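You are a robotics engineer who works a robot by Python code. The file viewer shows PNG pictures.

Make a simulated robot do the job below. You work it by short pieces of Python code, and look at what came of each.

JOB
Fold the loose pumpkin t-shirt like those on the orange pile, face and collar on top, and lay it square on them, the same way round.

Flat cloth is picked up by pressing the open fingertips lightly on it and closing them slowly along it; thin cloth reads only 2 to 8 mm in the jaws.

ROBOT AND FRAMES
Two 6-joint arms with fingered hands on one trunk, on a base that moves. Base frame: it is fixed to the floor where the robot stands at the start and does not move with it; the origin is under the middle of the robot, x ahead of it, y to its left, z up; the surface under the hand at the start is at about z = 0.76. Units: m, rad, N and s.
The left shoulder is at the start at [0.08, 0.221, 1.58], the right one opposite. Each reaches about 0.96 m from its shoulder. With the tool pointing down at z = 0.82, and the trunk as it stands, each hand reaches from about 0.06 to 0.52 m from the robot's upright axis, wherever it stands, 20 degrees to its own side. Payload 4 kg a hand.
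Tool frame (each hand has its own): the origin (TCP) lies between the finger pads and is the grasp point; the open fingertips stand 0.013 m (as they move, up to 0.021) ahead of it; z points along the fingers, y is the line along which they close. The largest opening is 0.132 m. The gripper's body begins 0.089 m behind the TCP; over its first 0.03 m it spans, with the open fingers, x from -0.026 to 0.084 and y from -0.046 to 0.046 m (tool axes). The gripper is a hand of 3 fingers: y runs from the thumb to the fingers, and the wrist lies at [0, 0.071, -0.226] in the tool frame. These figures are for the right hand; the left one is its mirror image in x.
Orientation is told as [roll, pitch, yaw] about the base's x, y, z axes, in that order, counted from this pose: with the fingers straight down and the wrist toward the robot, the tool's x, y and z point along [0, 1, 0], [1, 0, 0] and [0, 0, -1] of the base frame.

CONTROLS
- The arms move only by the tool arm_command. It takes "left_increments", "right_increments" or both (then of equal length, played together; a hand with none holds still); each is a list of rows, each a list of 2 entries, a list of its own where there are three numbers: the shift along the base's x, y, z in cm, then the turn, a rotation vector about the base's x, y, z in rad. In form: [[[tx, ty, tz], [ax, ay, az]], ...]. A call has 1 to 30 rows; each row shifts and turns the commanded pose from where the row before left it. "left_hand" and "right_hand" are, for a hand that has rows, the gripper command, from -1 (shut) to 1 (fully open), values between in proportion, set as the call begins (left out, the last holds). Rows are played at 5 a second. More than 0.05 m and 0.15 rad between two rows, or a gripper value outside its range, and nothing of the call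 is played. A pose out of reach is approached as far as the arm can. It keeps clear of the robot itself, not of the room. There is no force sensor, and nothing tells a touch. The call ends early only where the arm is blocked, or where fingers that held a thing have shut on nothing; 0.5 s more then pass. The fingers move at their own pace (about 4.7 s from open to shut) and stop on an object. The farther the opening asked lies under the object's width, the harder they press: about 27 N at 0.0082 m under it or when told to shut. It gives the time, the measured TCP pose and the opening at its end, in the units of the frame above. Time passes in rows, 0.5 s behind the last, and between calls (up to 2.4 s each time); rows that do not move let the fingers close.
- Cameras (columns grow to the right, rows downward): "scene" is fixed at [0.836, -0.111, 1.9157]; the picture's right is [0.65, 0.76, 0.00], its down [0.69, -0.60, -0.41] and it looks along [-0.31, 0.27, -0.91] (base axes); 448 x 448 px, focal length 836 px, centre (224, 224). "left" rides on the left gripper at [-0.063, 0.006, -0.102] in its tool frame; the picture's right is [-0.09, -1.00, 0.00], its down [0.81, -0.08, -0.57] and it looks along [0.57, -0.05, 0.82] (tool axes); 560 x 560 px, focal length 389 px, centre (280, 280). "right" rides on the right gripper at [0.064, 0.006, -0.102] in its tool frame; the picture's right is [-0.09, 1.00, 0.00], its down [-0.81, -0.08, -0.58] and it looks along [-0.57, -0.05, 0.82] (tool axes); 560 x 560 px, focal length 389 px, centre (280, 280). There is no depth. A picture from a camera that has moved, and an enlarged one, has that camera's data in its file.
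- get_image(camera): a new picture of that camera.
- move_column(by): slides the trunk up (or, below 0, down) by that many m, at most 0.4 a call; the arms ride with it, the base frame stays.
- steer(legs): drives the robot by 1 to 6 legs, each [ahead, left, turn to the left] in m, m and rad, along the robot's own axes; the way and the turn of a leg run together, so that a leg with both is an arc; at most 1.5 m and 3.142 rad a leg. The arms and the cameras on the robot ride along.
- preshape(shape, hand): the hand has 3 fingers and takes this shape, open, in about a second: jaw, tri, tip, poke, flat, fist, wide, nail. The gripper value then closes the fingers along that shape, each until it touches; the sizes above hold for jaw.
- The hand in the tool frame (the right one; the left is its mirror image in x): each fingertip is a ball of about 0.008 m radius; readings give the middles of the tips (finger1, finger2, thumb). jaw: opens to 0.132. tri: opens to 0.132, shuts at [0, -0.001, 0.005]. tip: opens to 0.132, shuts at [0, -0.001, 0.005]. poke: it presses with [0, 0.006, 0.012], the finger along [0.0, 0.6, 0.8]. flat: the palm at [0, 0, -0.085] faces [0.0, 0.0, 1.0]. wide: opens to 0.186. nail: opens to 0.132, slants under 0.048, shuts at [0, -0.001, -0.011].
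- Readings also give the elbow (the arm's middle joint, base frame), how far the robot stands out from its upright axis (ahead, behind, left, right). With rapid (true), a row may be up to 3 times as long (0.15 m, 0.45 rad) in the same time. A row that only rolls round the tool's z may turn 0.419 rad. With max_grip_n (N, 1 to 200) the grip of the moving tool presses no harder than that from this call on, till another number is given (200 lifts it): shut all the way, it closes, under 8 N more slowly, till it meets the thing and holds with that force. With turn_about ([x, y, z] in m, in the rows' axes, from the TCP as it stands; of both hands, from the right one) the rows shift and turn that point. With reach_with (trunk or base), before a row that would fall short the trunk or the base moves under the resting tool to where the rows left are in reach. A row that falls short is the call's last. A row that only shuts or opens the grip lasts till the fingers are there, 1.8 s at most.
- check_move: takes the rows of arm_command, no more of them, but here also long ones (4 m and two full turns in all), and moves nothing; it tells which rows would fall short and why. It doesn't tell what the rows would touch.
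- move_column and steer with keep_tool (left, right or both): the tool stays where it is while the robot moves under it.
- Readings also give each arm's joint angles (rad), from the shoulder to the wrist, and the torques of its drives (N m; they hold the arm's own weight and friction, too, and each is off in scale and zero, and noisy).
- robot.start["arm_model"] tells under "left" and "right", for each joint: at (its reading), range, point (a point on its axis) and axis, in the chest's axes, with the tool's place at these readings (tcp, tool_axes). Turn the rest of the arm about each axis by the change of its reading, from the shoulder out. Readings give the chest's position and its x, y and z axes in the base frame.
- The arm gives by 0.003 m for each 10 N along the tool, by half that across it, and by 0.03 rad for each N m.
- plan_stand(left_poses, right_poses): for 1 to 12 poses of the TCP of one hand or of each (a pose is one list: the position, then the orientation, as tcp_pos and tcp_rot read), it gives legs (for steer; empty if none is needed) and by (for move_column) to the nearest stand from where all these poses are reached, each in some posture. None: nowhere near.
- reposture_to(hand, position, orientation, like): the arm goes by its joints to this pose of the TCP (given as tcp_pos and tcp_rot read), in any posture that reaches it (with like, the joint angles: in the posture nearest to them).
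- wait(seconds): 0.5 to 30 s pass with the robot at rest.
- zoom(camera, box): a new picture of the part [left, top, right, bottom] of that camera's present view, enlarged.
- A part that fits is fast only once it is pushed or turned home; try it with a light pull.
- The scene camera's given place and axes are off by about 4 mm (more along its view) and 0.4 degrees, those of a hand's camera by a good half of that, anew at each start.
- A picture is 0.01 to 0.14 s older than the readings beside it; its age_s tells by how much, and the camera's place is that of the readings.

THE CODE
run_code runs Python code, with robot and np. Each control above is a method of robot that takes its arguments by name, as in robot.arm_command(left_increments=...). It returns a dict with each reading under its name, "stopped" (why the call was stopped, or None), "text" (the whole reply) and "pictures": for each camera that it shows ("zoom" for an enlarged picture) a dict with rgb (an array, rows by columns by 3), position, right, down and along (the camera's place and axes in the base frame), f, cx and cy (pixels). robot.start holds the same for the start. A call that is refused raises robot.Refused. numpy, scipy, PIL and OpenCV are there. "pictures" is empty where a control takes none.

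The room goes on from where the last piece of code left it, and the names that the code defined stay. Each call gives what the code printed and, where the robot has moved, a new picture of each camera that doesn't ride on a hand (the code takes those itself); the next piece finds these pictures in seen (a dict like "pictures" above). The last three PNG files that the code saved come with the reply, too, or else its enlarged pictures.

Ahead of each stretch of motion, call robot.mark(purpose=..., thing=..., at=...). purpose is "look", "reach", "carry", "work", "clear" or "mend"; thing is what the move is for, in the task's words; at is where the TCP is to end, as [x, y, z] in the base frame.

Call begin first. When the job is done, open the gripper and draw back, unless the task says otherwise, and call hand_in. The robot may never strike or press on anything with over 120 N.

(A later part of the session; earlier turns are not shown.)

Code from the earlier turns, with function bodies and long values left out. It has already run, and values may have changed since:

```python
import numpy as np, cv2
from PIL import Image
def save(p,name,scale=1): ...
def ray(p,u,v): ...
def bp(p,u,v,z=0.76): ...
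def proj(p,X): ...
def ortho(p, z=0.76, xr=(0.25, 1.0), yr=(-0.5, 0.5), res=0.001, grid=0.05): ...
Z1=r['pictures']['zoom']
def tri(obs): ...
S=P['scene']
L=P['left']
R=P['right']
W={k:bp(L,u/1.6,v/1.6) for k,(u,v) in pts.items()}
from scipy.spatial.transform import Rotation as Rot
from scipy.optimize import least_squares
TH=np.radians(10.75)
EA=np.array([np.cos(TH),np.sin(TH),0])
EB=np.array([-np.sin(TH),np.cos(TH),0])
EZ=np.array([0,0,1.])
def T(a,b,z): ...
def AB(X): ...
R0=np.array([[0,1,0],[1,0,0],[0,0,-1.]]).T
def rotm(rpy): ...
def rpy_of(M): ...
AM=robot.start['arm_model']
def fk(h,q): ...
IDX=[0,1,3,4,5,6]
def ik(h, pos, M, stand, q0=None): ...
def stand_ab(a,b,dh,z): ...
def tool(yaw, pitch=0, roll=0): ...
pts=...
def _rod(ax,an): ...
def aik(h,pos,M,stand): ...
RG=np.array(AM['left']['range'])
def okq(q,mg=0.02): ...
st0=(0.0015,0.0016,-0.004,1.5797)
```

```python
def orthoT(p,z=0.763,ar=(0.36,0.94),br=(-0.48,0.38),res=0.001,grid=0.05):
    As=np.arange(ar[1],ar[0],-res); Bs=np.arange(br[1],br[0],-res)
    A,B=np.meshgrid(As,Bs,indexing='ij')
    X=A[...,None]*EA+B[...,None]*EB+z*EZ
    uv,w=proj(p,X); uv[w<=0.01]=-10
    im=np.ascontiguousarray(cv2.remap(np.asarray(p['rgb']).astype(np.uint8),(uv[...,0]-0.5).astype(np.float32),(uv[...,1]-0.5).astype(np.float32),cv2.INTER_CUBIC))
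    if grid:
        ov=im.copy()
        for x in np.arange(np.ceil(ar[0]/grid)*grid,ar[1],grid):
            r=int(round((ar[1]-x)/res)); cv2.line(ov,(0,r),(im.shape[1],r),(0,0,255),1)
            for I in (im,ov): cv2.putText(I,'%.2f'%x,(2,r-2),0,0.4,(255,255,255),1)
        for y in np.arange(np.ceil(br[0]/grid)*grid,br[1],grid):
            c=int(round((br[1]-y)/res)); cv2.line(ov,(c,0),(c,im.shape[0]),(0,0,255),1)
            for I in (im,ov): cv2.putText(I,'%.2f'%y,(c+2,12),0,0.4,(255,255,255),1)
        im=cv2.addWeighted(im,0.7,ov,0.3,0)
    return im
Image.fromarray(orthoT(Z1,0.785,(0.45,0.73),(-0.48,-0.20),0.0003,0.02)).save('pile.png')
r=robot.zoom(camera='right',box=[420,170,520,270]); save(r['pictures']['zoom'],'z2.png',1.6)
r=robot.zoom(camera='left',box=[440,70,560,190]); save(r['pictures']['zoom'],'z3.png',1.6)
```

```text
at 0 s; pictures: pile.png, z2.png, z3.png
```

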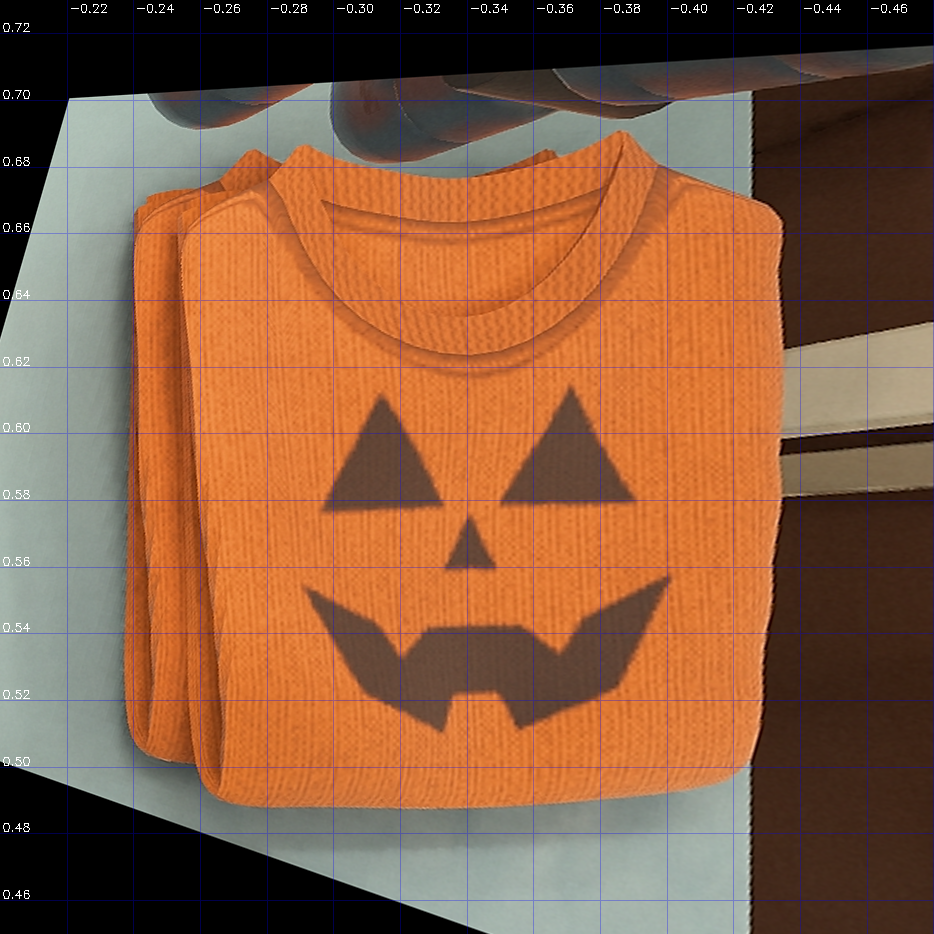

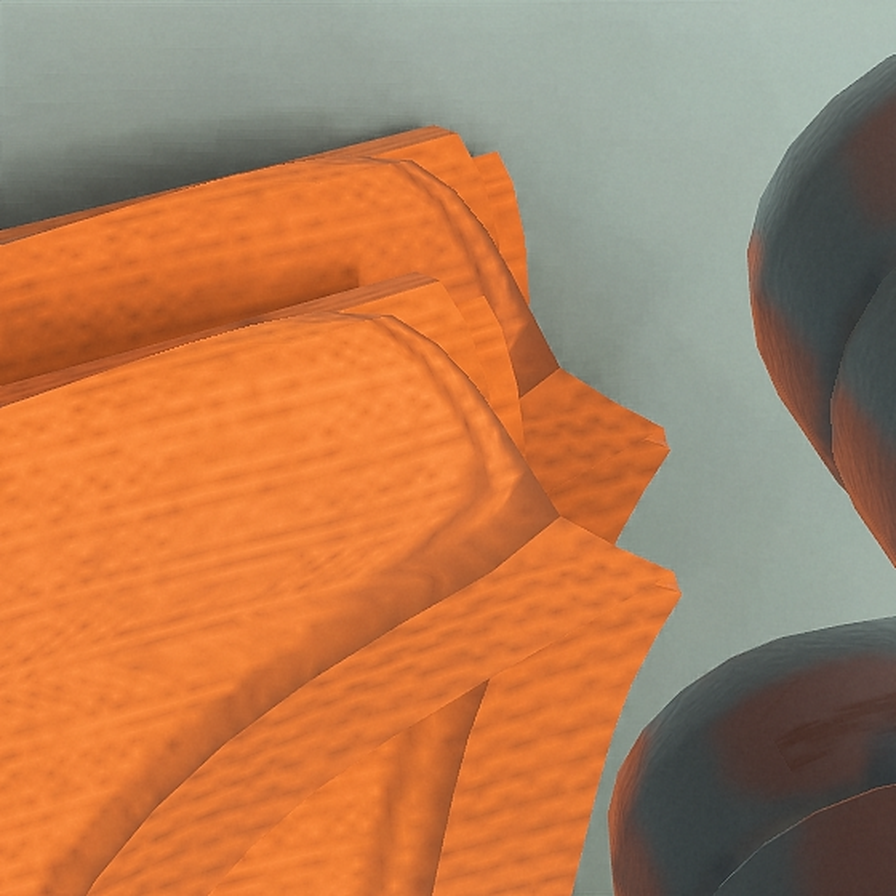

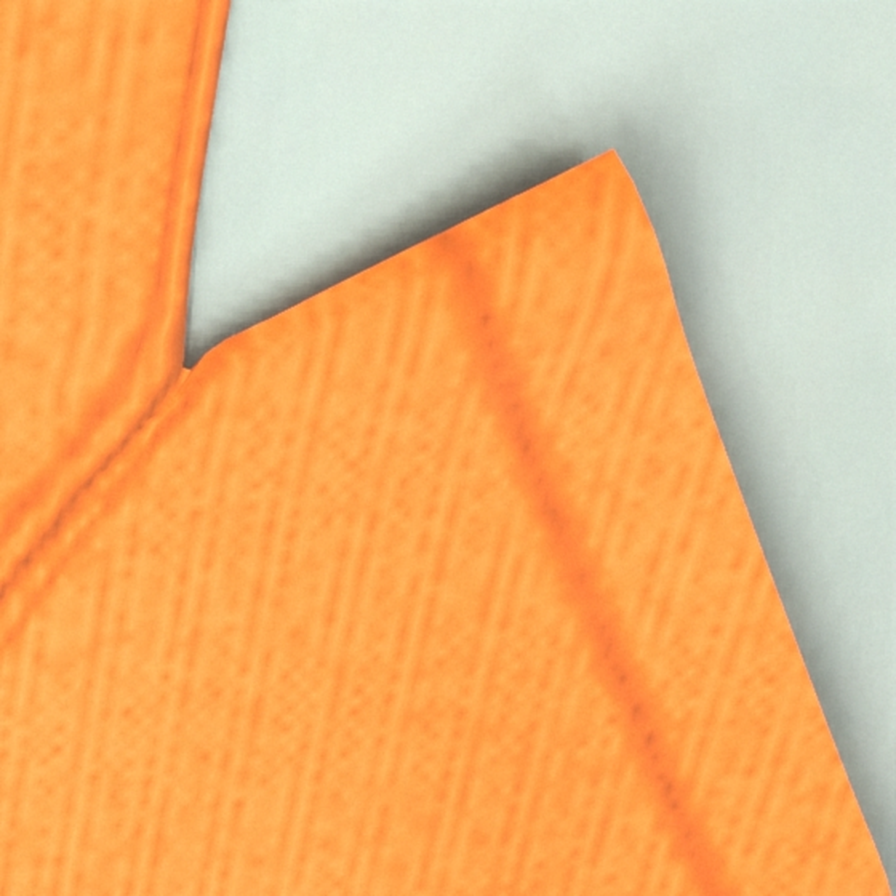

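```python
def feas(h,path,st):
    bad=0;mx=0;mn=9
    for a,b,z,M in path:
        r=aik(h,T(a,b,z),M,st)
        if r is None: bad+=1; continue
        q=r[0][0]
        if not okq(q): bad+=1
        mx=max(mx,abs(q[5]));mn=min(mn,q[3])
    return bad,round(mx,2),round(mn,2)
def arc(a0,af,b,M0,M1=None,n=12,z0=0.778):
    L=abs(af-a0); s=np.sign(af-a0); out=[]
    for ph in np.linspace(0,np.pi,n):
        r=L*(1-0.18*np.sin(2*ph)**2); M=M0 if M1 is None else M1(ph/np.pi)
        out.append((af-s*r*np.cos(ph),b,z0+r*np.sin(ph),M))
    return out
for cz in (1.5,1.46,1.42,1.39,1.36):
    st=stand_ab(0.14,0.04,0,cz); print(cz)
    print('  L near 122',feas('left',arc(0.445,0.565,0.163,tool(122)),st),' tilt-25',feas('left',arc(0.445,0.565,0.163,None,lambda t:tool(122,-25*t)),st))
    print('  R near -90',feas('right',arc(0.518,0.565,-0.07,tool(-90)),st),' tilt-25',feas('right',arc(0.518,0.565,-0.07,None,lambda t:tool(-90,-25*t)),st),' -120',feas('right',arc(0.518,0.565,-0.07,None,lambda t:tool(-120,-25*t)),st))
    print('  L far 149',feas('left',arc(0.85,0.735,0.165,tool(149)),st),' tilt',feas('left',arc(0.85,0.735,0.165,None,lambda t:tool(149,40*t)),st))
    print('  R far -90',feas('right',arc(0.783,0.735,-0.07,tool(-90)),st),' tilt',feas('right',arc(0.783,0.735,-0.07,None,lambda t:tool(-90,40*t)),st))
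```

```text
1.5
  L near 122 (0, np.float64(1.24), np.float64(1.06))  tilt-25 (1, np.float64(1.45), np.float64(0.78))
  R near -90 (0, np.float64(1.42), np.float64(1.2))  tilt-25 (0, np.float64(1.58), np.float64(0.5))  -120 (0, np.float64(1.28), np.float64(0.88))
  L far 149 (2, np.float64(0.99), np.float64(0.69))  tilt (3, np.float64(0.63), np.float64(0.85))
  R far -90 (3, np.float64(1.32), np.float64(0.43))  tilt (2, np.float64(1.13), np.float64(0.59))
1.46
  L near 122 (0, np.float64(1.34), np.float64(1.24))  tilt-25 (0, np.float64(1.55), np.float64(0.66))
  R near -90 (0, np.float64(1.51), np.float64(1.37))  tilt-25 (0, np.float64(1.67), np.float64(0.85))  -120 (0, np.float64(1.39), np.float64(1.09))
  L far 149 (1, np.float64(1.1), np.float64(0.61))  tilt (1, np.float64(0.74), np.float64(0.72))
  R far -90 (1, np.float64(1.43), np.float64(0.45))  tilt (1, np.float64(1.25), np.float64(0.63))
1.42
  L near 122 (0, np.float64(1.44), np.float64(1.39))  tilt-25 (0, np.float64(1.65), np.float64(0.91))
  R near -90 (0, np.float64(1.6), np.float64(1.51))  tilt-25 (0, np.float64(1.76), np.float64(1.06))  -120 (0, np.float64(1.49), np.float64(1.26))
  L far 149 (0, np.float64(1.21), np.float64(0.57))  tilt (0, np.float64(0.85), np.float64(0.57))
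  R far -90 (0, np.float64(1.53), np.float64(0.66))  tilt (0, np.float64(1.35), np.float64(0.66))
1.39
  L near 122 (0, np.float64(1.52), np.float64(1.49))  tilt-25 (0, np.float64(1.72), np.float64(1.05))
  R near -90 (0, np.float64(1.66), np.float64(1.61))  tilt-25 (0, np.float64(1.82), np.float64(1.18))  -120 (0, np.float64(1.57), np.float64(1.36))
  L far 149 (0, np.float64(1.29), np.float64(0.78))  tilt (0, np.float64(0.93), np.float64(0.78))
  R far -90 (0, np.float64(1.6), np.float64(0.84))  tilt (0, np.float64(1.43), np.float64(0.84))
1.36
  L near 122 (0, np.float64(1.6), np.float64(1.58))  tilt-25 (0, np.float64(1.8), np.float64(1.16))
  R near -90 (0, np.float64(1.73), np.float64(1.69))  tilt-25 (0, np.float64(1.89), np.float64(1.29))  -120 (0, np.float64(1.64), np.float64(1.46))
  L far 149 (0, np.float64(1.37), np.float64(0.92))  tilt (0, np.float64(1.01), np.float64(0.92))
  R far -90 (0, np.float64(1.67), np.float64(0.98))  tilt (0, np.float64(1.5), np.float64(0.98))
at 0 s; pictures: none, as the robot has not moved
```

```python
def leg(cur,tgt):
    dth=tgt[2]-cur[2]; d=_rod([0,0,1],-cur[2])[:2,:2]@(np.array(tgt[:2])-np.array(cur[:2]))
    V=np.eye(2) if abs(dth)<1e-6 else np.array([[np.sin(dth),-(1-np.cos(dth))],[1-np.cos(dth),np.sin(dth)]])/dth
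    v=np.linalg.solve(V,d); return [float(v[0]),float(v[1]),float(dth)]
st=stand_ab(0.14,0.04,0,1.40)
lg=leg(robot.start['robot x, y, heading'],st); print(lg)
robot.mark(purpose='reach',thing='loose pumpkin t-shirt',at=T(0.445,0.163,0.78).tolist())
r=robot.steer(legs=[lg]); print(r['text']); LAST=r
def pics(cams=('left','right'),scale=1.6,tag=''):
    out={}
    for c in cams:
        p=robot.get_image(camera=c)['pictures'][c]; out[c]=p; save(p,c+tag+'.png',2 if c=='scene' else scale)
    return out
P1=pics()
```

```text
[0.13409600060295065, 0.05183316275778793, 0.19162289458939044]
t: 2.4
left_tcp_pos: [0.6746, 0.3931, 0.9583]
left_tcp_rot: [0.0, 0.002, 0.188]
left_gripper_width: 0.1318
left_shape: jaw
left_fingertips: [[-0.0121, 0.0736, 0.0046], [0.0118, 0.0744, 0.0055], [-0.0001, -0.0743, 0.0038]]
left_joint angles: [0.0, 0.693, 0.0, 0.6, 0.0, -1.991, 0.0]
left_joint torques: [-1.43, 26.13, -0.76, 5.8, -0.18, -0.21, 0.23]
left_elbow: [0.428, 0.346, 1.316]
right_tcp_pos: [0.6915, 0.1136, 0.9594]
right_tcp_rot: [0.0, 0.002, 0.188]
right_gripper_width: 0.1318
right_shape: jaw
right_fingertips: [[0.0125, 0.0741, 0.0057], [-0.0123, 0.0742, 0.0043], [0.0, -0.0747, 0.0041]]
right_joint angles: [-0.29, 0.623, 0.0, 0.73, 0.204, -2.021, 0.314]
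right_joint torques: [1.25, 23.7, -0.88, 6.98, 0.09, -0.43, 0.18]
right_elbow: [0.469, -0.023, 1.298]
trunk travel left (down, up): [-0.832, 0.008]
robot x, y, heading: [0.1297, 0.0633, 0.187]
stands out: [0.72, 0.29, 0.29, 0.31]
chest position: [0.1312, 0.0645, 1.5797]
chest axes: [[0.9824, 0.187, -0.0026], [-0.187, 0.9824, 0.0], [0.0025, 0.0005, 1.0]]
at 2 s; pictures: scene, left.png, right.png
```

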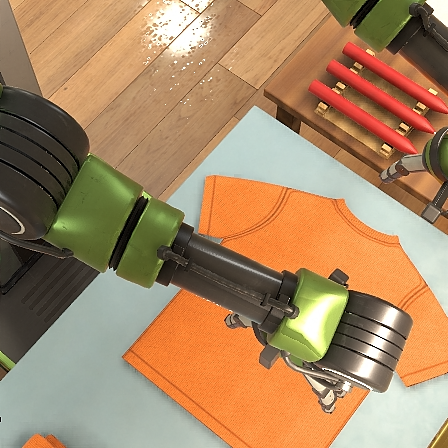

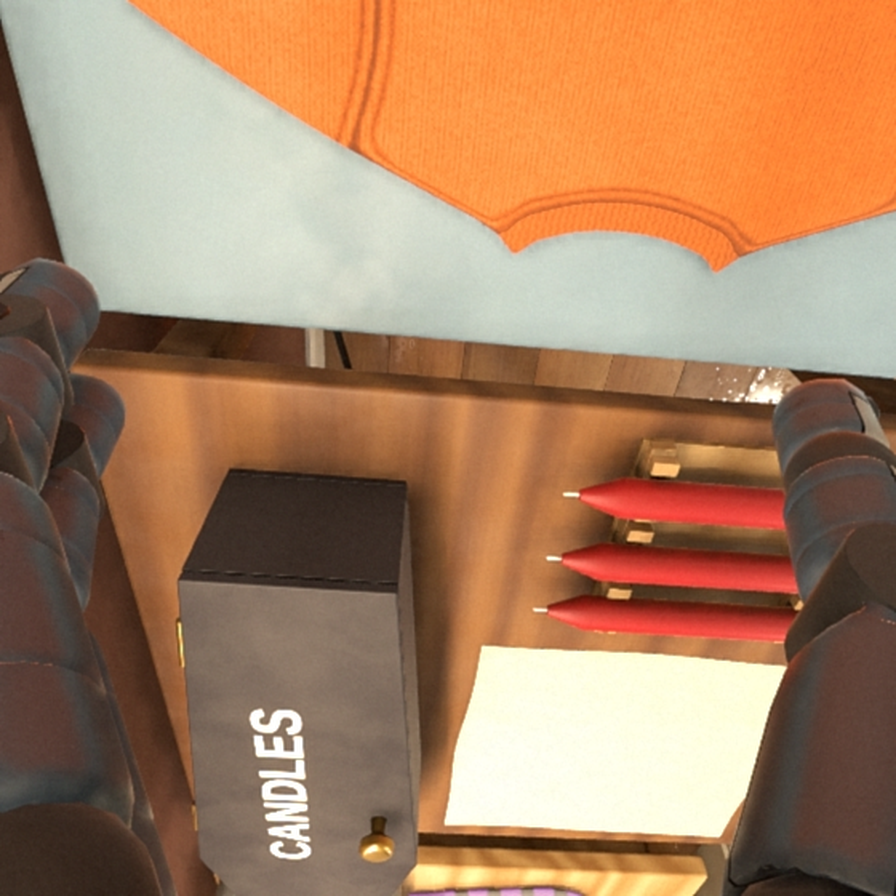

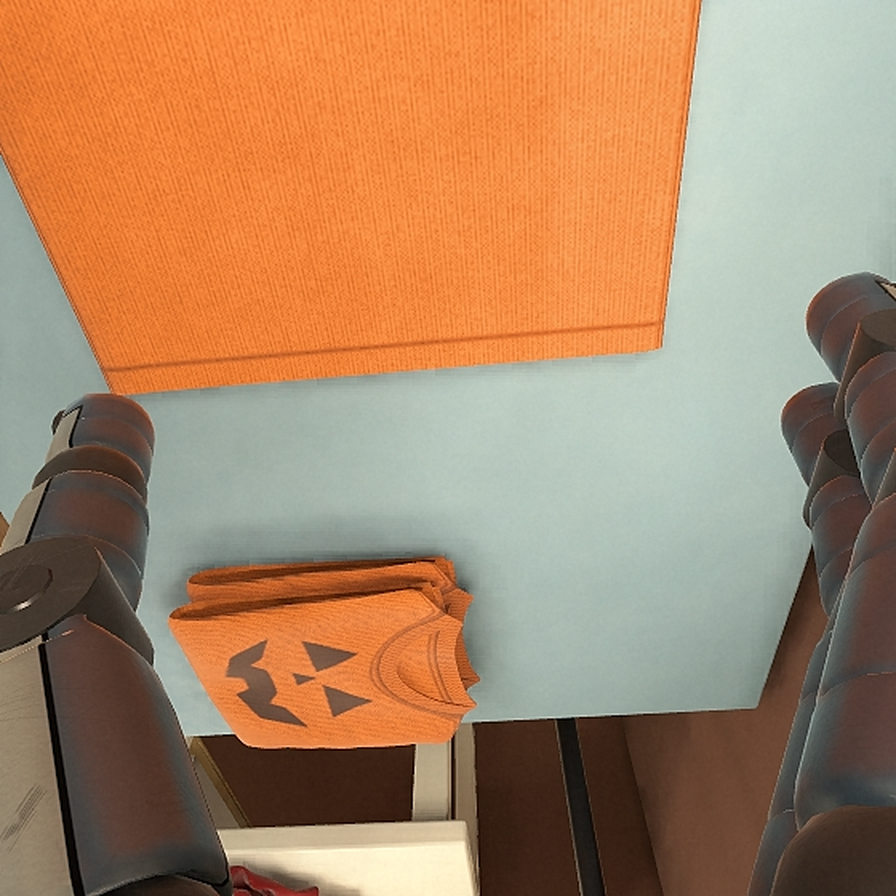

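```python
L1,R1=P1['left'],P1['right']
r=robot.zoom(camera='right',box=[95,325,315,545]); Z4=r['pictures']['zoom']; save(Z4,'z4.png',2)
def t2(name,*obs):
    X,res=tri(obs); print(name,AB(X),res); return X
t2('collar far',(L,366/1.6,505/1.6),(L1,515/1.6,252/1.6))
t2('collar near',(L,526/1.6,493/1.6),(L1,717/1.6,271/1.6))
t2('sh far',(L,222/1.6,466/1.6),(L1,349/1.6,148/1.6))
t2('pile cl',(Z1,1022/2,358/2),(R1,465/1.6,622/1.6))
t2('pile cr',(Z1,1030/2,705/2),(R1,477/1.6,705/1.6))
t2('pile nl',(Z1,55/2,490/2),(R1,170/1.6,619/1.6))
print('hem far',AB(bp(R1,662/1.6,348/1.6,0.762)),'hem near',AB(bp(R1,112/1.6,392/1.6,0.762)))
print('far right corner',AB(bp(R1,757/1.6,708/1.6)),'far left',AB(bp(L1,10/1.6,40/1.6)),AB(bp(L1,60/1.6,255/1.6)))
print('wall foot',AB(bp(R1,625/1.6,720/1.6,0)),AB(bp(R1,668/1.6,890/1.6,0)))
t2('box corner',(L,333/1.6,663/1.6),(L1,406/1.6,482/1.6)); t2('box top',(L,314/1.6,778/1.6),(L1,399/1.6,590/1.6))
S1=seen['scene']
Image.fromarray(orthoT(S1)).save('o1.png');Image.fromarray(orthoT(R1)).save('o2.png')
```

```text
collar far [0.7007 0.2881 0.7613] [0.0006 0.0006]
collar near [0.6006 0.2881 0.7612] [0.0005 0.0005]
sh far [0.7805 0.2492 0.7626] [0.0003 0.0003]
pile cl [ 0.6864 -0.2897  0.7858] [0.0005 0.0005]
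pile cr [ 0.6887 -0.3817  0.7895] [0.0001 0.0001]
pile nl [ 0.4923 -0.2642  0.7896] [0.0008 0.0008]
hem far [ 0.8054 -0.1092  0.762 ] hem near [ 0.5054 -0.1085  0.762 ]
far right corner [ 0.9201 -0.4537  0.76  ] far left [0.9176 0.2222 0.76  ] [0.9203 0.3101 0.76  ]
wall foot [ 1.0752 -1.7449  0.    ] [ 1.3426 -3.0278  0.    ]
box corner [0.7453 0.4193 0.7791] [0.0004 0.0004]
box top [0.744  0.417  0.8631] [0.0006 0.0006]
at 2 s; pictures: z4.png, o1.png, o2.png
```

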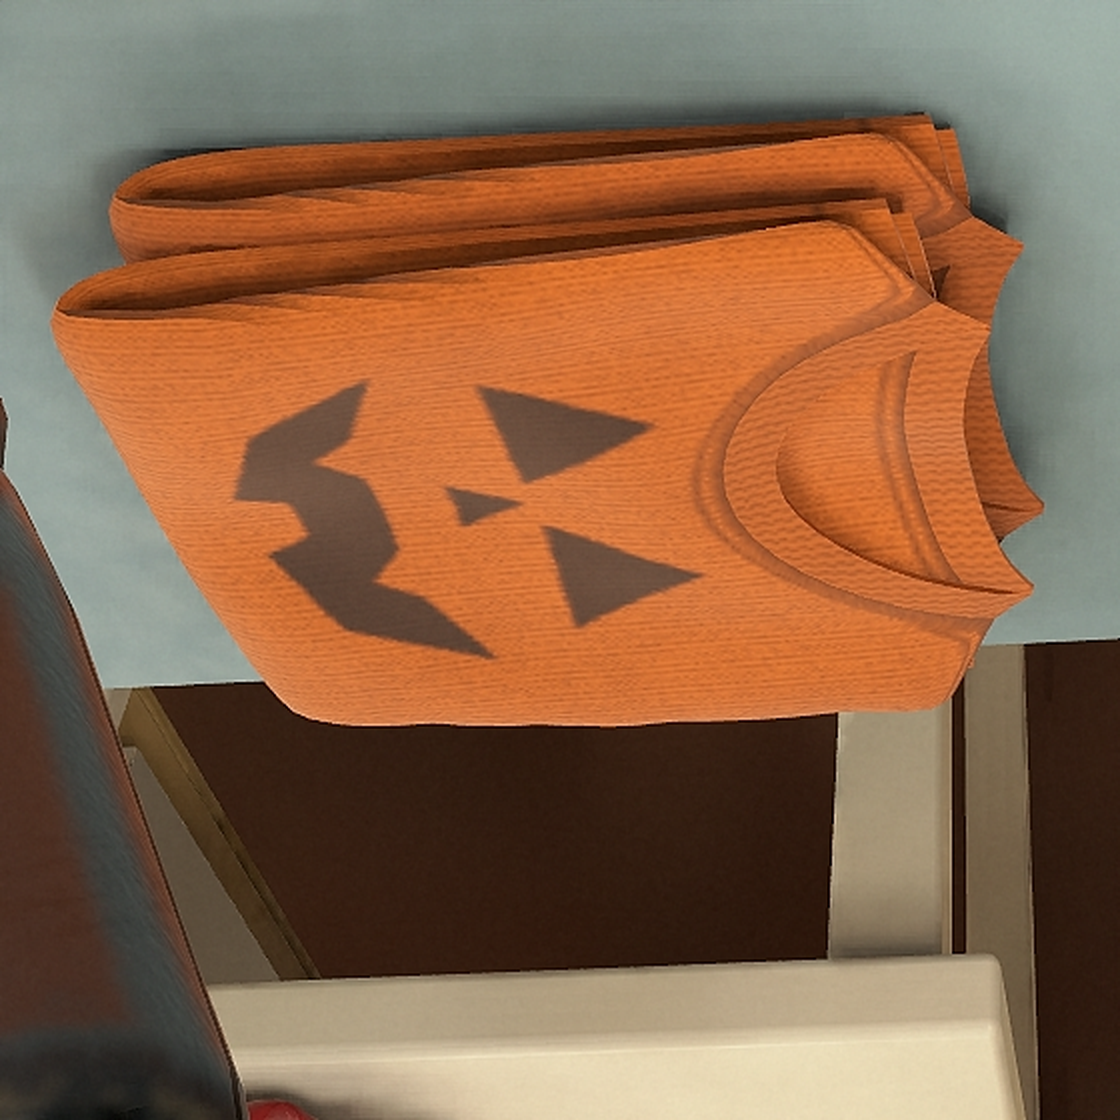

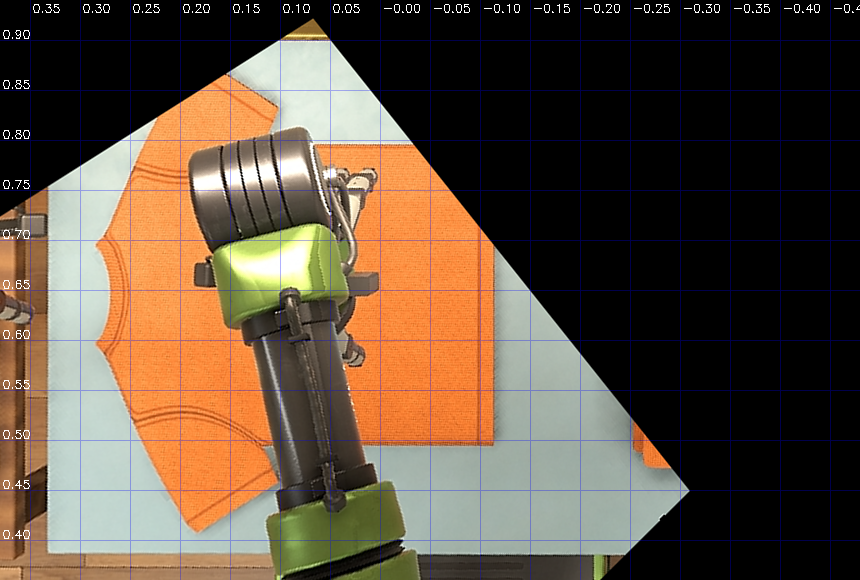

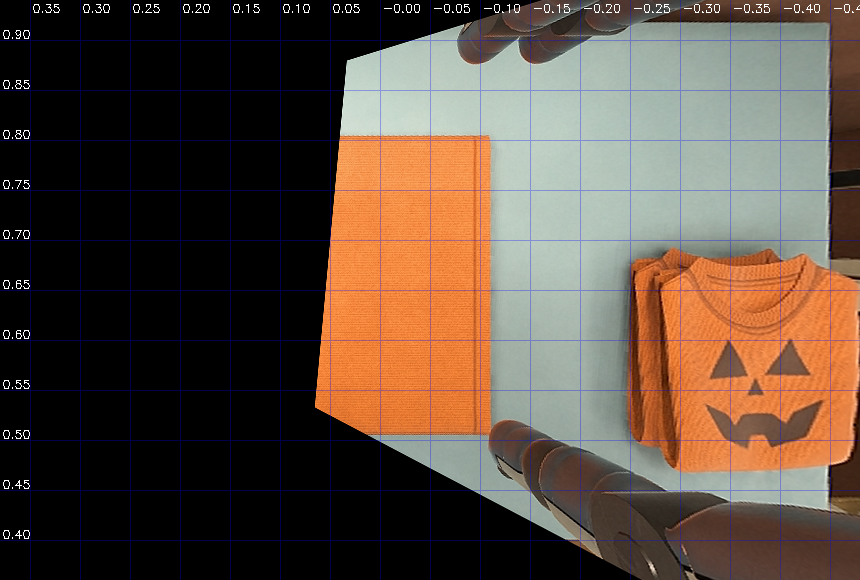

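```python
for n,a,b in [('eyeL tip',(657,538),(654,427)),('eyeR tip',(693,725),(703,576)),('eyeL out',(483,509),(479,386)),('eyeR out',(556,811),(580,629)),('mouthL',(374,514),(368,381)),('mouthR',(474,857),(496,658)),('toothL',(224,698),(233,499)),('toothR',(254,767),(269,555)),('cl',(1022,358),(990,326)),('cr',(1030,705),(1033,591)),('low cl',(1019,296),(1023,244))]:
    t2(n,(Z1,a[0]/2,a[1]/2),(Z4,b[0]/2,b[1]/2))
CMD={}
def sync(r,hands=('left','right')):
    for h in hands: CMD[h]=(np.array(r[h+'_tcp_pos'],float),rotm(r[h+'_tcp_rot']))
sync(LAST)
def incs(h,poses):
    p,M=CMD[h]; rows=[]
    for q,N in poses:
        rows.append([((q-p)*100).tolist(),Rot.from_matrix(N@M.T).as_rotvec().tolist()]); p,M=q,N
    return rows
def show(r):
    print('t',r['t'],'stopped',r['stopped'])
    for h in ('left','right'):
        M=rotm(r[h+'_tcp_rot']); p=np.array(r[h+'_tcp_pos']); tips=AB(p+np.array(r[h+'_fingertips'])@M.T)
        print(h,'abz',AB(p),'err mm',np.round((AB(p)-AB(CMD[h][0]))*1000,1),'rot err',np.round(AB(Rot.from_matrix(M@CMD[h][1].T).as_rotvec()),3),'w',r[h+'_gripper_width'])
        print('    tips tool',r[h+'_fingertips'],'tips abz',np.round(tips,4).tolist())
        print('    q',r[h+'_joint angles'],'tau',r[h+'_joint torques'])
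def go(left=None,right=None,lw=None,rw=None,check=False,quiet=False,**kw):
    global LAST
    args={}
    if left is not None: args['left_increments']=incs('left',left)
    if right is not None: args['right_increments']=incs('right',right)
    if check:
        c=robot.check_move(**args); print(c['text']); return c
    if lw is not None: args['left_hand']=float(np.clip(lw/0.132*2-1,-1,1))
    if rw is not None: args['right_hand']=float(np.clip(rw/0.132*2-1,-1,1))
    r=robot.arm_command(**args,**kw); LAST=r
    if left is not None: CMD['left']=left[-1]
    if right is not None: CMD['right']=right[-1]
    if r['stopped']: print('STOPPED',r['text'])
    if not quiet: show(r)
    return r
def sm(t): return t*t*(3-2*t)
def ease(n,k=0.25):
    t=(np.arange(n)+0.5)/n; v=np.minimum(1,np.minimum(t,1-t)/k*0.8+0.2); return np.cumsum(v)/v.sum()
n=19; s=ease(n,0.15)
pl=AB(CMD['left'][0]);pr=AB(CMD['right'][0])
gl=np.array([0.445,0.163,0.98]);gr=np.array([0.521,-0.069,0.98])
Lp=[(T(*(pl+(gl-pl)*t**1.5)),tool(122*t)) for t in s]
Rp=[(T(*(pr+(gr-pr)*t**1.5)),tool(-90*t)) for t in s]
c=go(Lp,Rp,check=True)
```

```text
eyeL tip [ 0.6107 -0.3087  0.7925] [0.0004 0.0004]
eyeR tip [ 0.613  -0.3625  0.7939] [0.0001 0.0001]
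eyeL out [ 0.5766 -0.2904  0.7934] [0.0003 0.0003]
eyeR out [ 0.5794 -0.3836  0.7921] [0.0004 0.0004]
mouthL [ 0.5548 -0.284   0.7955] [0.0004 0.0004]
mouthR [ 0.5577 -0.3915  0.7938] [0.0002 0.0002]
toothL [ 0.5116 -0.3271  0.7915] [0.0003 0.0003]
toothR [ 0.5126 -0.3509  0.7901] [0.0001 0.0001]
cl [ 0.6854 -0.2882  0.7875] [0.0002 0.0002]
cr [ 0.6884 -0.381   0.7904] [0. 0.]
low cl [ 0.6933 -0.2866  0.7675] [0. 0.]
left hand would fall short: row 3, 4, 5, 6, 7, 8, 9, 10, 11, 12, 13, 14, 15, 16, 17, 18, 19 (row 3: joint 5 at its end (1 is at the shoulder); short by 0.004 m and 0.035 rad; another posture of the arm reaches the last pose; with reach_with the robot looks for a place from which the rows are in reach)
left fingertips at the last pose, as now bent (base frame): [[0.364, 0.305, 0.976], [0.347, 0.289, 0.976], [0.456, 0.188, 0.977]]
right fingertips at the last pose, as now bent (base frame): [[0.549, -0.041, 0.976], [0.526, -0.046, 0.976], [0.51, 0.103, 0.977]]
at 2 s; pictures: scene
```

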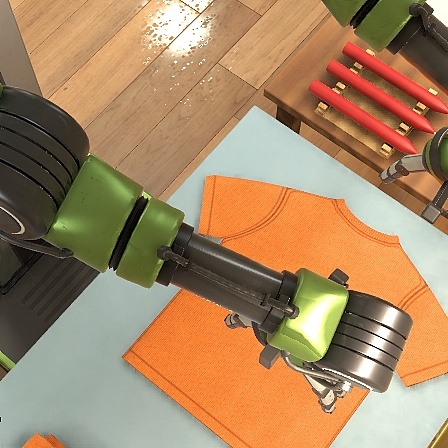

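```python
def bump(t): return np.sin(np.pi*t**0.7)
def mk(p0,g,t): 
    p=p0+(g-p0)*t**1.5; p[2]=p0[2]+(g[2]-p0[2])*t**3; return T(*p)
n=20; s=ease(n,0.15)
Lp=[(mk(pl,gl,t),tool(122*t,10*bump(t))) for t in s]
Rp=[(mk(pr,gr,t),tool(-90*t,10*bump(t))) for t in s]
print(max(np.linalg.norm(x[1]) for x in incs('left',Lp)))
c=go(Lp,Rp,check=True)
if 'short' not in c['text']:
    robot.mark(purpose='reach',thing='near sleeve and hem corner of the loose t-shirt',at=T(0.445,0.163,0.78).tolist())
    r=go(Lp,Rp,lw=0.045,rw=0.045)
    P2=pics()
```

```text
0.12448771592025283
every row is in reach
left fingertips at the last pose, as now bent (base frame): [[0.364, 0.306, 0.976], [0.346, 0.289, 0.976], [0.456, 0.188, 0.977]]
right fingertips at the last pose, as now bent (base frame): [[0.55, -0.041, 0.976], [0.526, -0.046, 0.976], [0.51, 0.103, 0.977]]
t 7.6 stopped None
left abz [0.4442 0.1634 0.9805] err mm [-0.8  0.4  0.5] rot err [-0.003  0.001 -0.004] w 0.0445
    tips tool [[-0.0126, 0.0296, 0.0057], [0.0112, 0.0302, 0.0052], [0.0003, -0.0321, 0.0048]] tips abz [[0.4393, 0.1952, 0.9747], [0.4187, 0.1832, 0.9753], [0.4608, 0.136, 0.9758]]
    q [-0.187, -0.51, 0.0, 2.11, 0.55, -1.148, 2.201] tau [-1.65, -0.98, -0.08, 5.73, 0.44, 0.47, 0.2]
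right abz [ 0.5203 -0.069   0.9804] err mm [-0.7  0.   0.4] rot err [-0.002  0.    -0.001] w 0.0455
    tips tool [[0.0113, 0.0306, 0.005], [-0.0126, 0.0298, 0.0053], [-0.0002, -0.0325, 0.0036]] tips abz [[0.5315, -0.0996, 0.9755], [0.5076, -0.0988, 0.9752], [0.5201, -0.0365, 0.9767]]
    q [-0.14, -0.204, 0.0, 1.89, 0.688, -1.569, 1.751] tau [1.18, 4.46, 0.17, 8.82, 0.58, 0.07, 0.19]
at 8 s; pictures: scene, left.png, right.png
```

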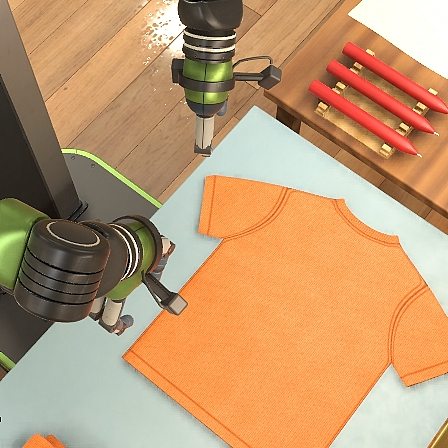

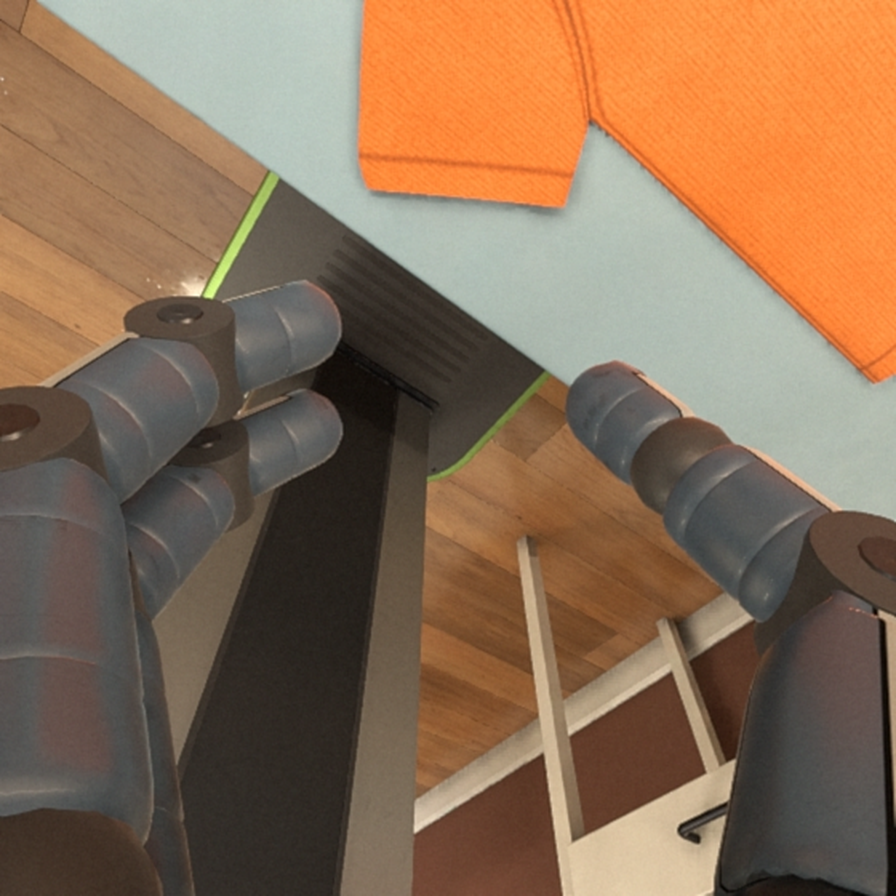

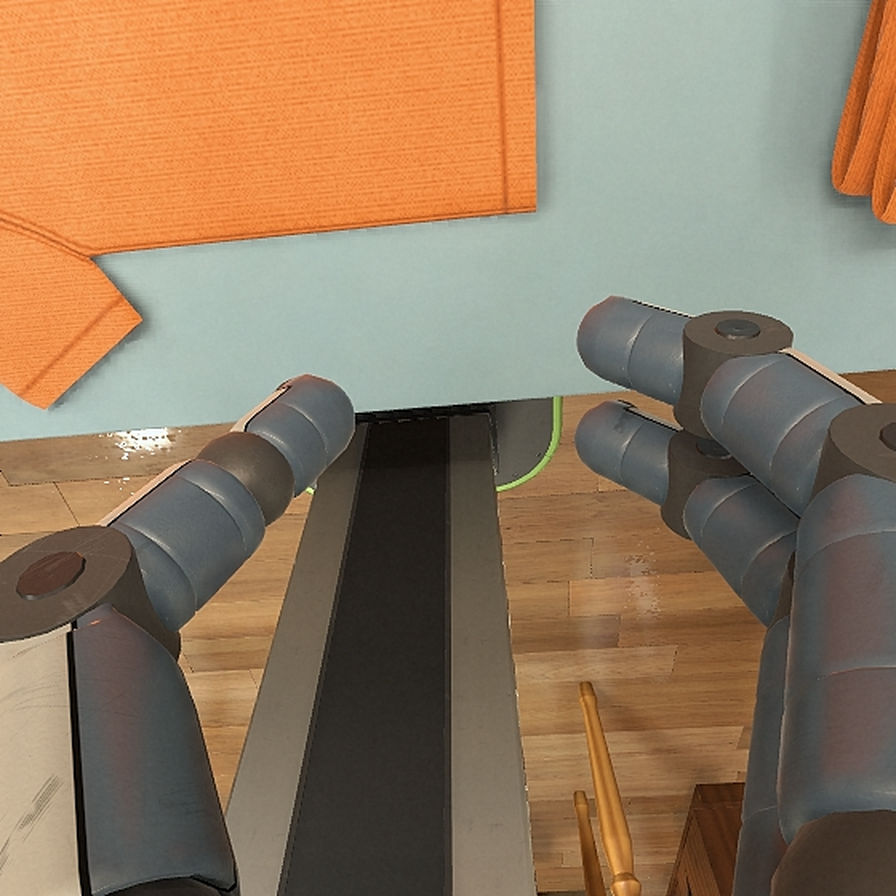

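```python
S2=seen['scene']
r=robot.move_column(by=-0.17); LAST=r; sync(r); show(r); print(r['chest position'])
P3=pics()
```

```text
t 10.2 stopped None
left abz [0.4438 0.1634 0.8111] err mm [0. 0. 0.] rot err [0. 0. 0.] w 0.0445
    tips tool [[-0.0126, 0.0296, 0.0057], [0.0112, 0.0302, 0.0052], [0.0003, -0.0321, 0.0048]] tips abz [[0.4389, 0.1952, 0.8053], [0.4183, 0.1831, 0.8059], [0.4604, 0.136, 0.8064]]
    q [-0.188, -0.511, 0.0, 2.112, 0.548, -1.147, 2.201] tau [-1.4, -0.86, -0.31, 6.8, 0.48, 0.5, 0.23]
right abz [ 0.5205 -0.0694  0.8117] err mm [0. 0. 0.] rot err [0. 0. 0.] w 0.0455
    tips tool [[0.0113, 0.0306, 0.005], [-0.0126, 0.0298, 0.0053], [-0.0002, -0.0325, 0.0036]] tips abz [[0.5318, -0.1, 0.8068], [0.5079, -0.0992, 0.8065], [0.5203, -0.0369, 0.808]]
    q [-0.138, -0.204, 0.0, 1.892, 0.689, -1.573, 1.751] tau [1.45, 6.92, -0.08, 7.57, 0.78, 0.23, 0.09]
[0.1283, 0.064, 1.4101]
at 10 s; pictures: scene, left.png, right.png
```

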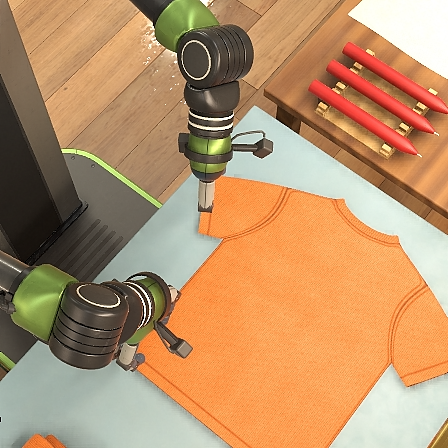

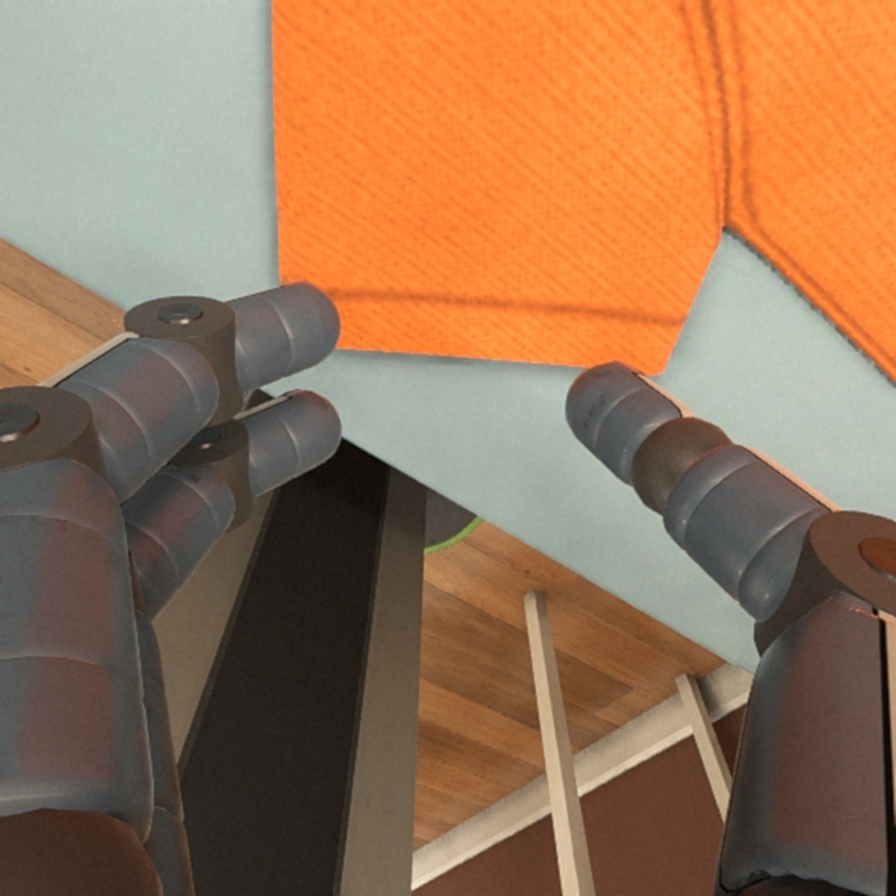

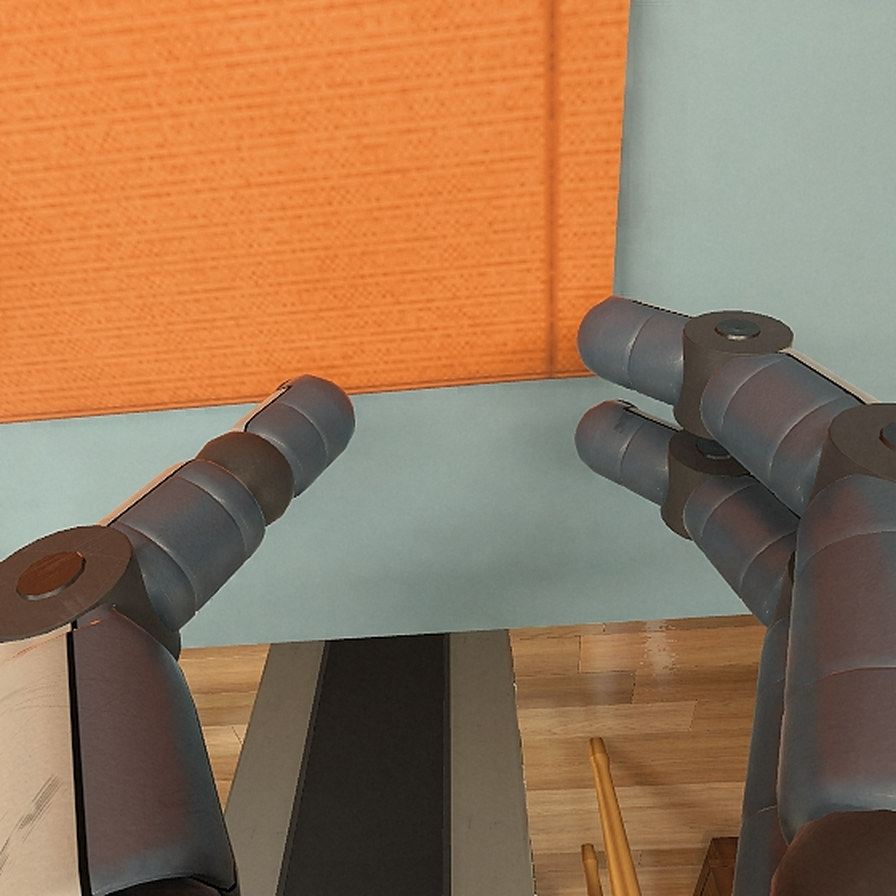

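```python
L2,R2,L3,R3=P2['left'],P2['right'],P3['left'],P3['right']
k=1.6
t2('armpit L',(L2,591/k,119/k),(L3,723/k,226/k),(L,745/k,188/k))
t2('slv low L',(L2,564/k,208/k),(L3,664/k,374/k),(L,836/k,144/k))
t2('hem seam R',(R2,505/k,213/k),(R3,553/k,378/k))
t2('hem corner R',(R2,536/k,211/k),(R,320/k,88/k),(R1,112/k,392/k))
t2('armpit LR',(L2,591/k,119/k),(R2,92/k,257/k))
t2('slv up LR',(L2,369/k,190/k),(R2,48/k,409/k))
print(AB(bp(L2,369/k,190/k,0.762)),AB(bp(L2,564/k,208/k,0.762)))
def overlay(p,r,h,z,ar,br,res=0.0003):
    im=orthoT(p,z,ar,br,res,0.02)
    M=rotm(r[h+'_tcp_rot']); tips=AB(np.array(r[h+'_tcp_pos'])+np.array(r[h+'_fingertips'])@M.T)
    for t in tips: cv2.circle(im,(int((br[1]-t[1])/res),int((ar[1]-t[0])/res)),int(0.008/res),(0,255,0),2)
    return im
Image.fromarray(np.hstack([overlay(L3,LAST,'left',0.762,(0.38,0.56),(0.07,0.25)),overlay(R3,LAST,'right',0.762,(0.44,0.62),(-0.16,0.02))])).save('ov.png')
```

```text
armpit L [0.5001 0.1216 0.7605] [0.0025 0.0012 0.0037]
slv low L [0.4649 0.1053 0.7643] [0.0018 0.0009 0.0026]
hem seam R [ 0.4999 -0.0952  0.7642] [0.0003 0.0003]
hem corner R [ 0.5006 -0.1106  0.7571] [0.003  0.0021 0.0014]
armpit LR [0.4992 0.1213 0.7581] [0.0032 0.0032]
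slv up LR [0.411  0.1869 0.7572] [0.0024 0.0024]
[0.4146 0.1879 0.762 ] [0.4658 0.1061 0.762 ]
Traceback (most recent call last):
  File "code15", line 16, in <module>
    Image.fromarray(np.hstack([overlay(L3,LAST,'left',0.762,(0.38,0.56),(0.07,0.25)),overlay(R3,LAST,'right',0.762,(0.44,0.62),(-0.16,0.02))])).save('ov.png')
                    ~~~~~~~~~^^^^^^^^^^^^^^^^^^^^^^^^^^^^^^^^^^^^^^^^^^^^^^^^^^^^^^^^^^^^^^^^^^^^^^^^^^^^^^^^^^^^^^^^^^^^^^^^^^^^^^^^^^^^^^^^^
ValueError: all the input array dimensions except for the concatenation axis must match exactly, but along dimension 0, the array at index 0 has size 601 and the array at index 1 has size 600
at 10 s; pictures: none, as the robot has not moved
```

```python
save(S2,'s2.png',3)
```

```text
at 10 s; pictures: s2.png
```

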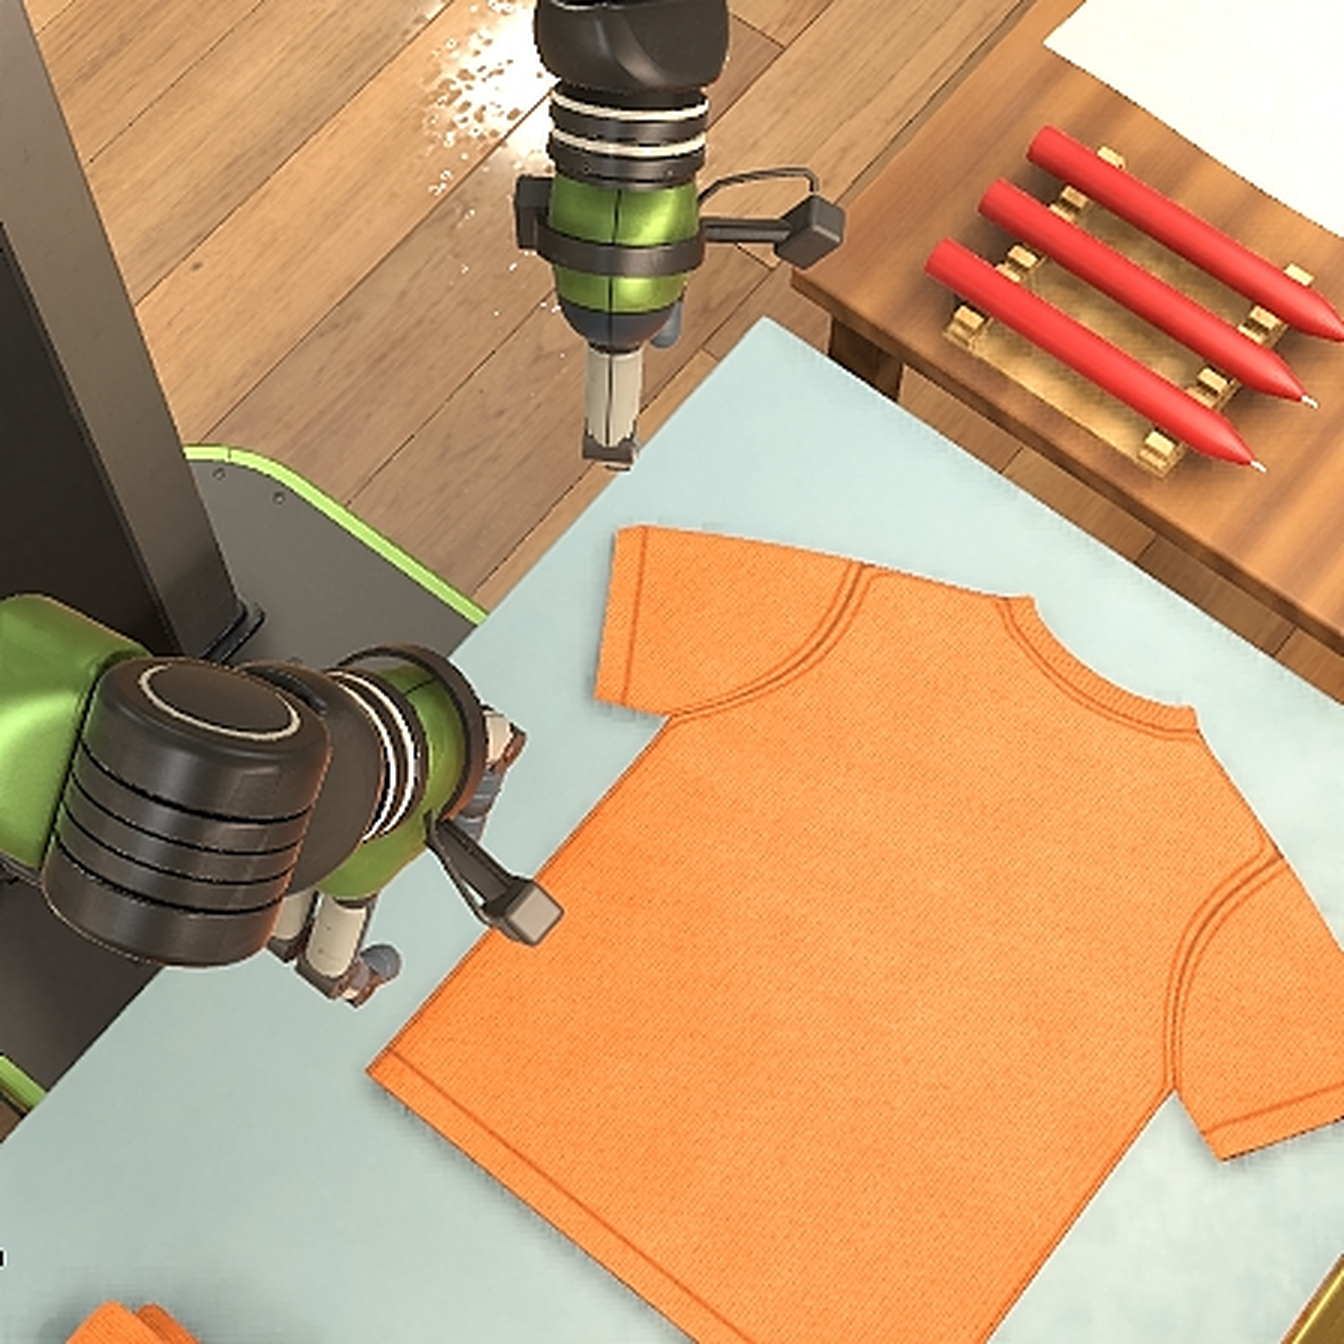

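```python
OBS=[]
def add(cam,p,k,d):
    for n,(u,v) in d.items(): OBS.append((cam,p,n,u/k,v/k))
add('left',L,1.6,dict(col_far=(366,505),col_near=(526,493),sh_far=(222,466),sh_near=(660,432),pit_far=(93,251),pit_near=(745,188),slv_low=(836,144)))
add('left',L1,1.6,dict(col_far=(515,252),col_near=(717,271),sh_far=(349,148)))
add('left',L2,1.6,dict(pit_near=(591,119),slv_low=(564,208),slv_up=(369,190),hem_near=(877,384)))
add('left',L3,1.6,dict(pit_near=(723,226),slv_low=(664,374)))
add('right',R,1.6,dict(hem_near=(320,88),hem_seam=(306,45)))
add('right',R1,1.6,dict(hem_seam=(104,372)))
add('right',R2,1.6,dict(hem_near=(536,211),pit_near=(92,257),slv_low=(143,320),slv_up=(48,409),hem_seam=(505,213)))
add('right',R3,1.6,dict(hem_seam=(553,378)))
add('scene',S2,3,dict(col_near=(1030,597),col_far=(1194,708),sh_near=(860,563),sh_far=(1279,856),pit_near=(668,717),pit_far=(1175,1090),slv_low=(596,697),slv_up=(619,530),hem_near=(367,1072),hem_seam=(386,1047)))
for n,a,b in [('eyeL tip',(657,538),(654,427)),('eyeR tip',(693,725),(703,576)),('eyeL out',(483,509),(479,386)),('eyeR out',(556,811),(580,629)),('mouthL',(374,514),(368,381)),('mouthR',(474,857),(496,658)),('toothL',(224,698),(233,499)),('toothR',(254,767),(269,555)),('cl',(1022,358),(990,326)),('cr',(1030,705),(1033,591))]:
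    add('right',Z1,2,{n:a}); add('right',Z4,2,{n:b})
names=sorted({o[2] for o in OBS}); cams=['left','right','scene']
def corr(p,x):
    Mx=np.array([p['right'],p['down'],p['along']]).T; q=dict(p)
    q['position']=np.array(p['position'])+Mx@x[:3]; N=Mx@Rot.from_rotvec(x[3:6]).as_matrix()
    q['right'],q['down'],q['along']=N.T; return q
X0=np.array([tri([(o[1],o[3],o[4]) for o in OBS if o[2]==n])[0] for n in names])
flat=[i for i,n in enumerate(names) if n in('col_far','col_near','sh_far','sh_near','pit_far','pit_near','hem_near','hem_seam')]
def fres(x):
    C={c:x[6*i:6*i+6] for i,c in enumerate(cams)}; X=x[19:].reshape(-1,3); out=[]
    for c,p,n,u,v in OBS:
        uv,w=proj(corr(p,C[c]),X[names.index(n)]); out+=list((uv-[u,v])*w/p['f']/0.0008)
    for c in cams:
        s=(0.004,0.007) if c=='scene' else (0.0022,0.004); out+=list(C[c][:3]/s[0])+list(C[c][3:]/s[1])
    out+=list((X[flat,2]-x[18])/0.001)
    return np.array(out)
sol=least_squares(fres,np.r_[np.zeros(18),0.762,X0.ravel()],loss='soft_l1')
CAL={c:sol.x[6*i:6*i+6] for i,c in enumerate(cams)}; print(CAL,'cloth z',sol.x[18],'rms',np.sqrt(np.mean(sol.fun**2)))
print('sd z',np.sqrt(np.linalg.inv(sol.jac.T@sol.jac)[18,18]))
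PT={n:AB(X) for n,X in zip(names,sol.x[19:].reshape(-1,3))}
for n in names: print(n,PT[n])
def cc(c,p): return corr(p,CAL[c])
def hs(ims):
    H=min(i.shape[0] for i in ims); return np.hstack([i[:H] for i in ims])
Image.fromarray(hs([overlay(cc('left',L3),LAST,'left',sol.x[18],(0.38,0.56),(0.07,0.25)),overlay(cc('right',R3),LAST,'right',sol.x[18],(0.44,0.62),(-0.16,0.02))])).save('ov.png')
```

```text
{'left': array([ 0.0012,  0.0012,  0.0021, -0.0013, -0.0044,  0.0003]), 'right': array([-0.0019, -0.0004, -0.0017,  0.0001, -0.0053,  0.002 ]), 'scene': array([ 0.0011, -0.0002,  0.001 , -0.0001,  0.0051,  0.0001])} cloth z 0.7631771754470129 rms 0.5640886498594996
sd z 0.0023181498814153927
cl [ 0.6814 -0.2856  0.7897]
col_far [0.7012 0.2896 0.7628]
col_near [0.6018 0.2895 0.7627]
cr [ 0.6839 -0.3776  0.7927]
eyeL out [ 0.5732 -0.2869  0.7962]
eyeL tip [ 0.607  -0.3052  0.7951]
eyeR out [ 0.5756 -0.3791  0.7951]
eyeR tip [ 0.609  -0.3586  0.7966]
hem_near [ 0.501  -0.1074  0.7639]
hem_seam [ 0.501  -0.0927  0.7634]
mouthL [ 0.5515 -0.2804  0.7984]
mouthR [ 0.554  -0.3868  0.797 ]
pit_far [0.8029 0.1209 0.7631]
pit_near [0.4993 0.1219 0.7629]
sh_far [0.7797 0.2508 0.7634]
sh_near [0.5234 0.2509 0.7632]
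slv_low [0.4648 0.1063 0.7671]
slv_up [0.4137 0.187  0.7638]
toothL [ 0.5085 -0.3227  0.7947]
toothR [ 0.5094 -0.3463  0.7934]
at 10 s; pictures: ov.png
```

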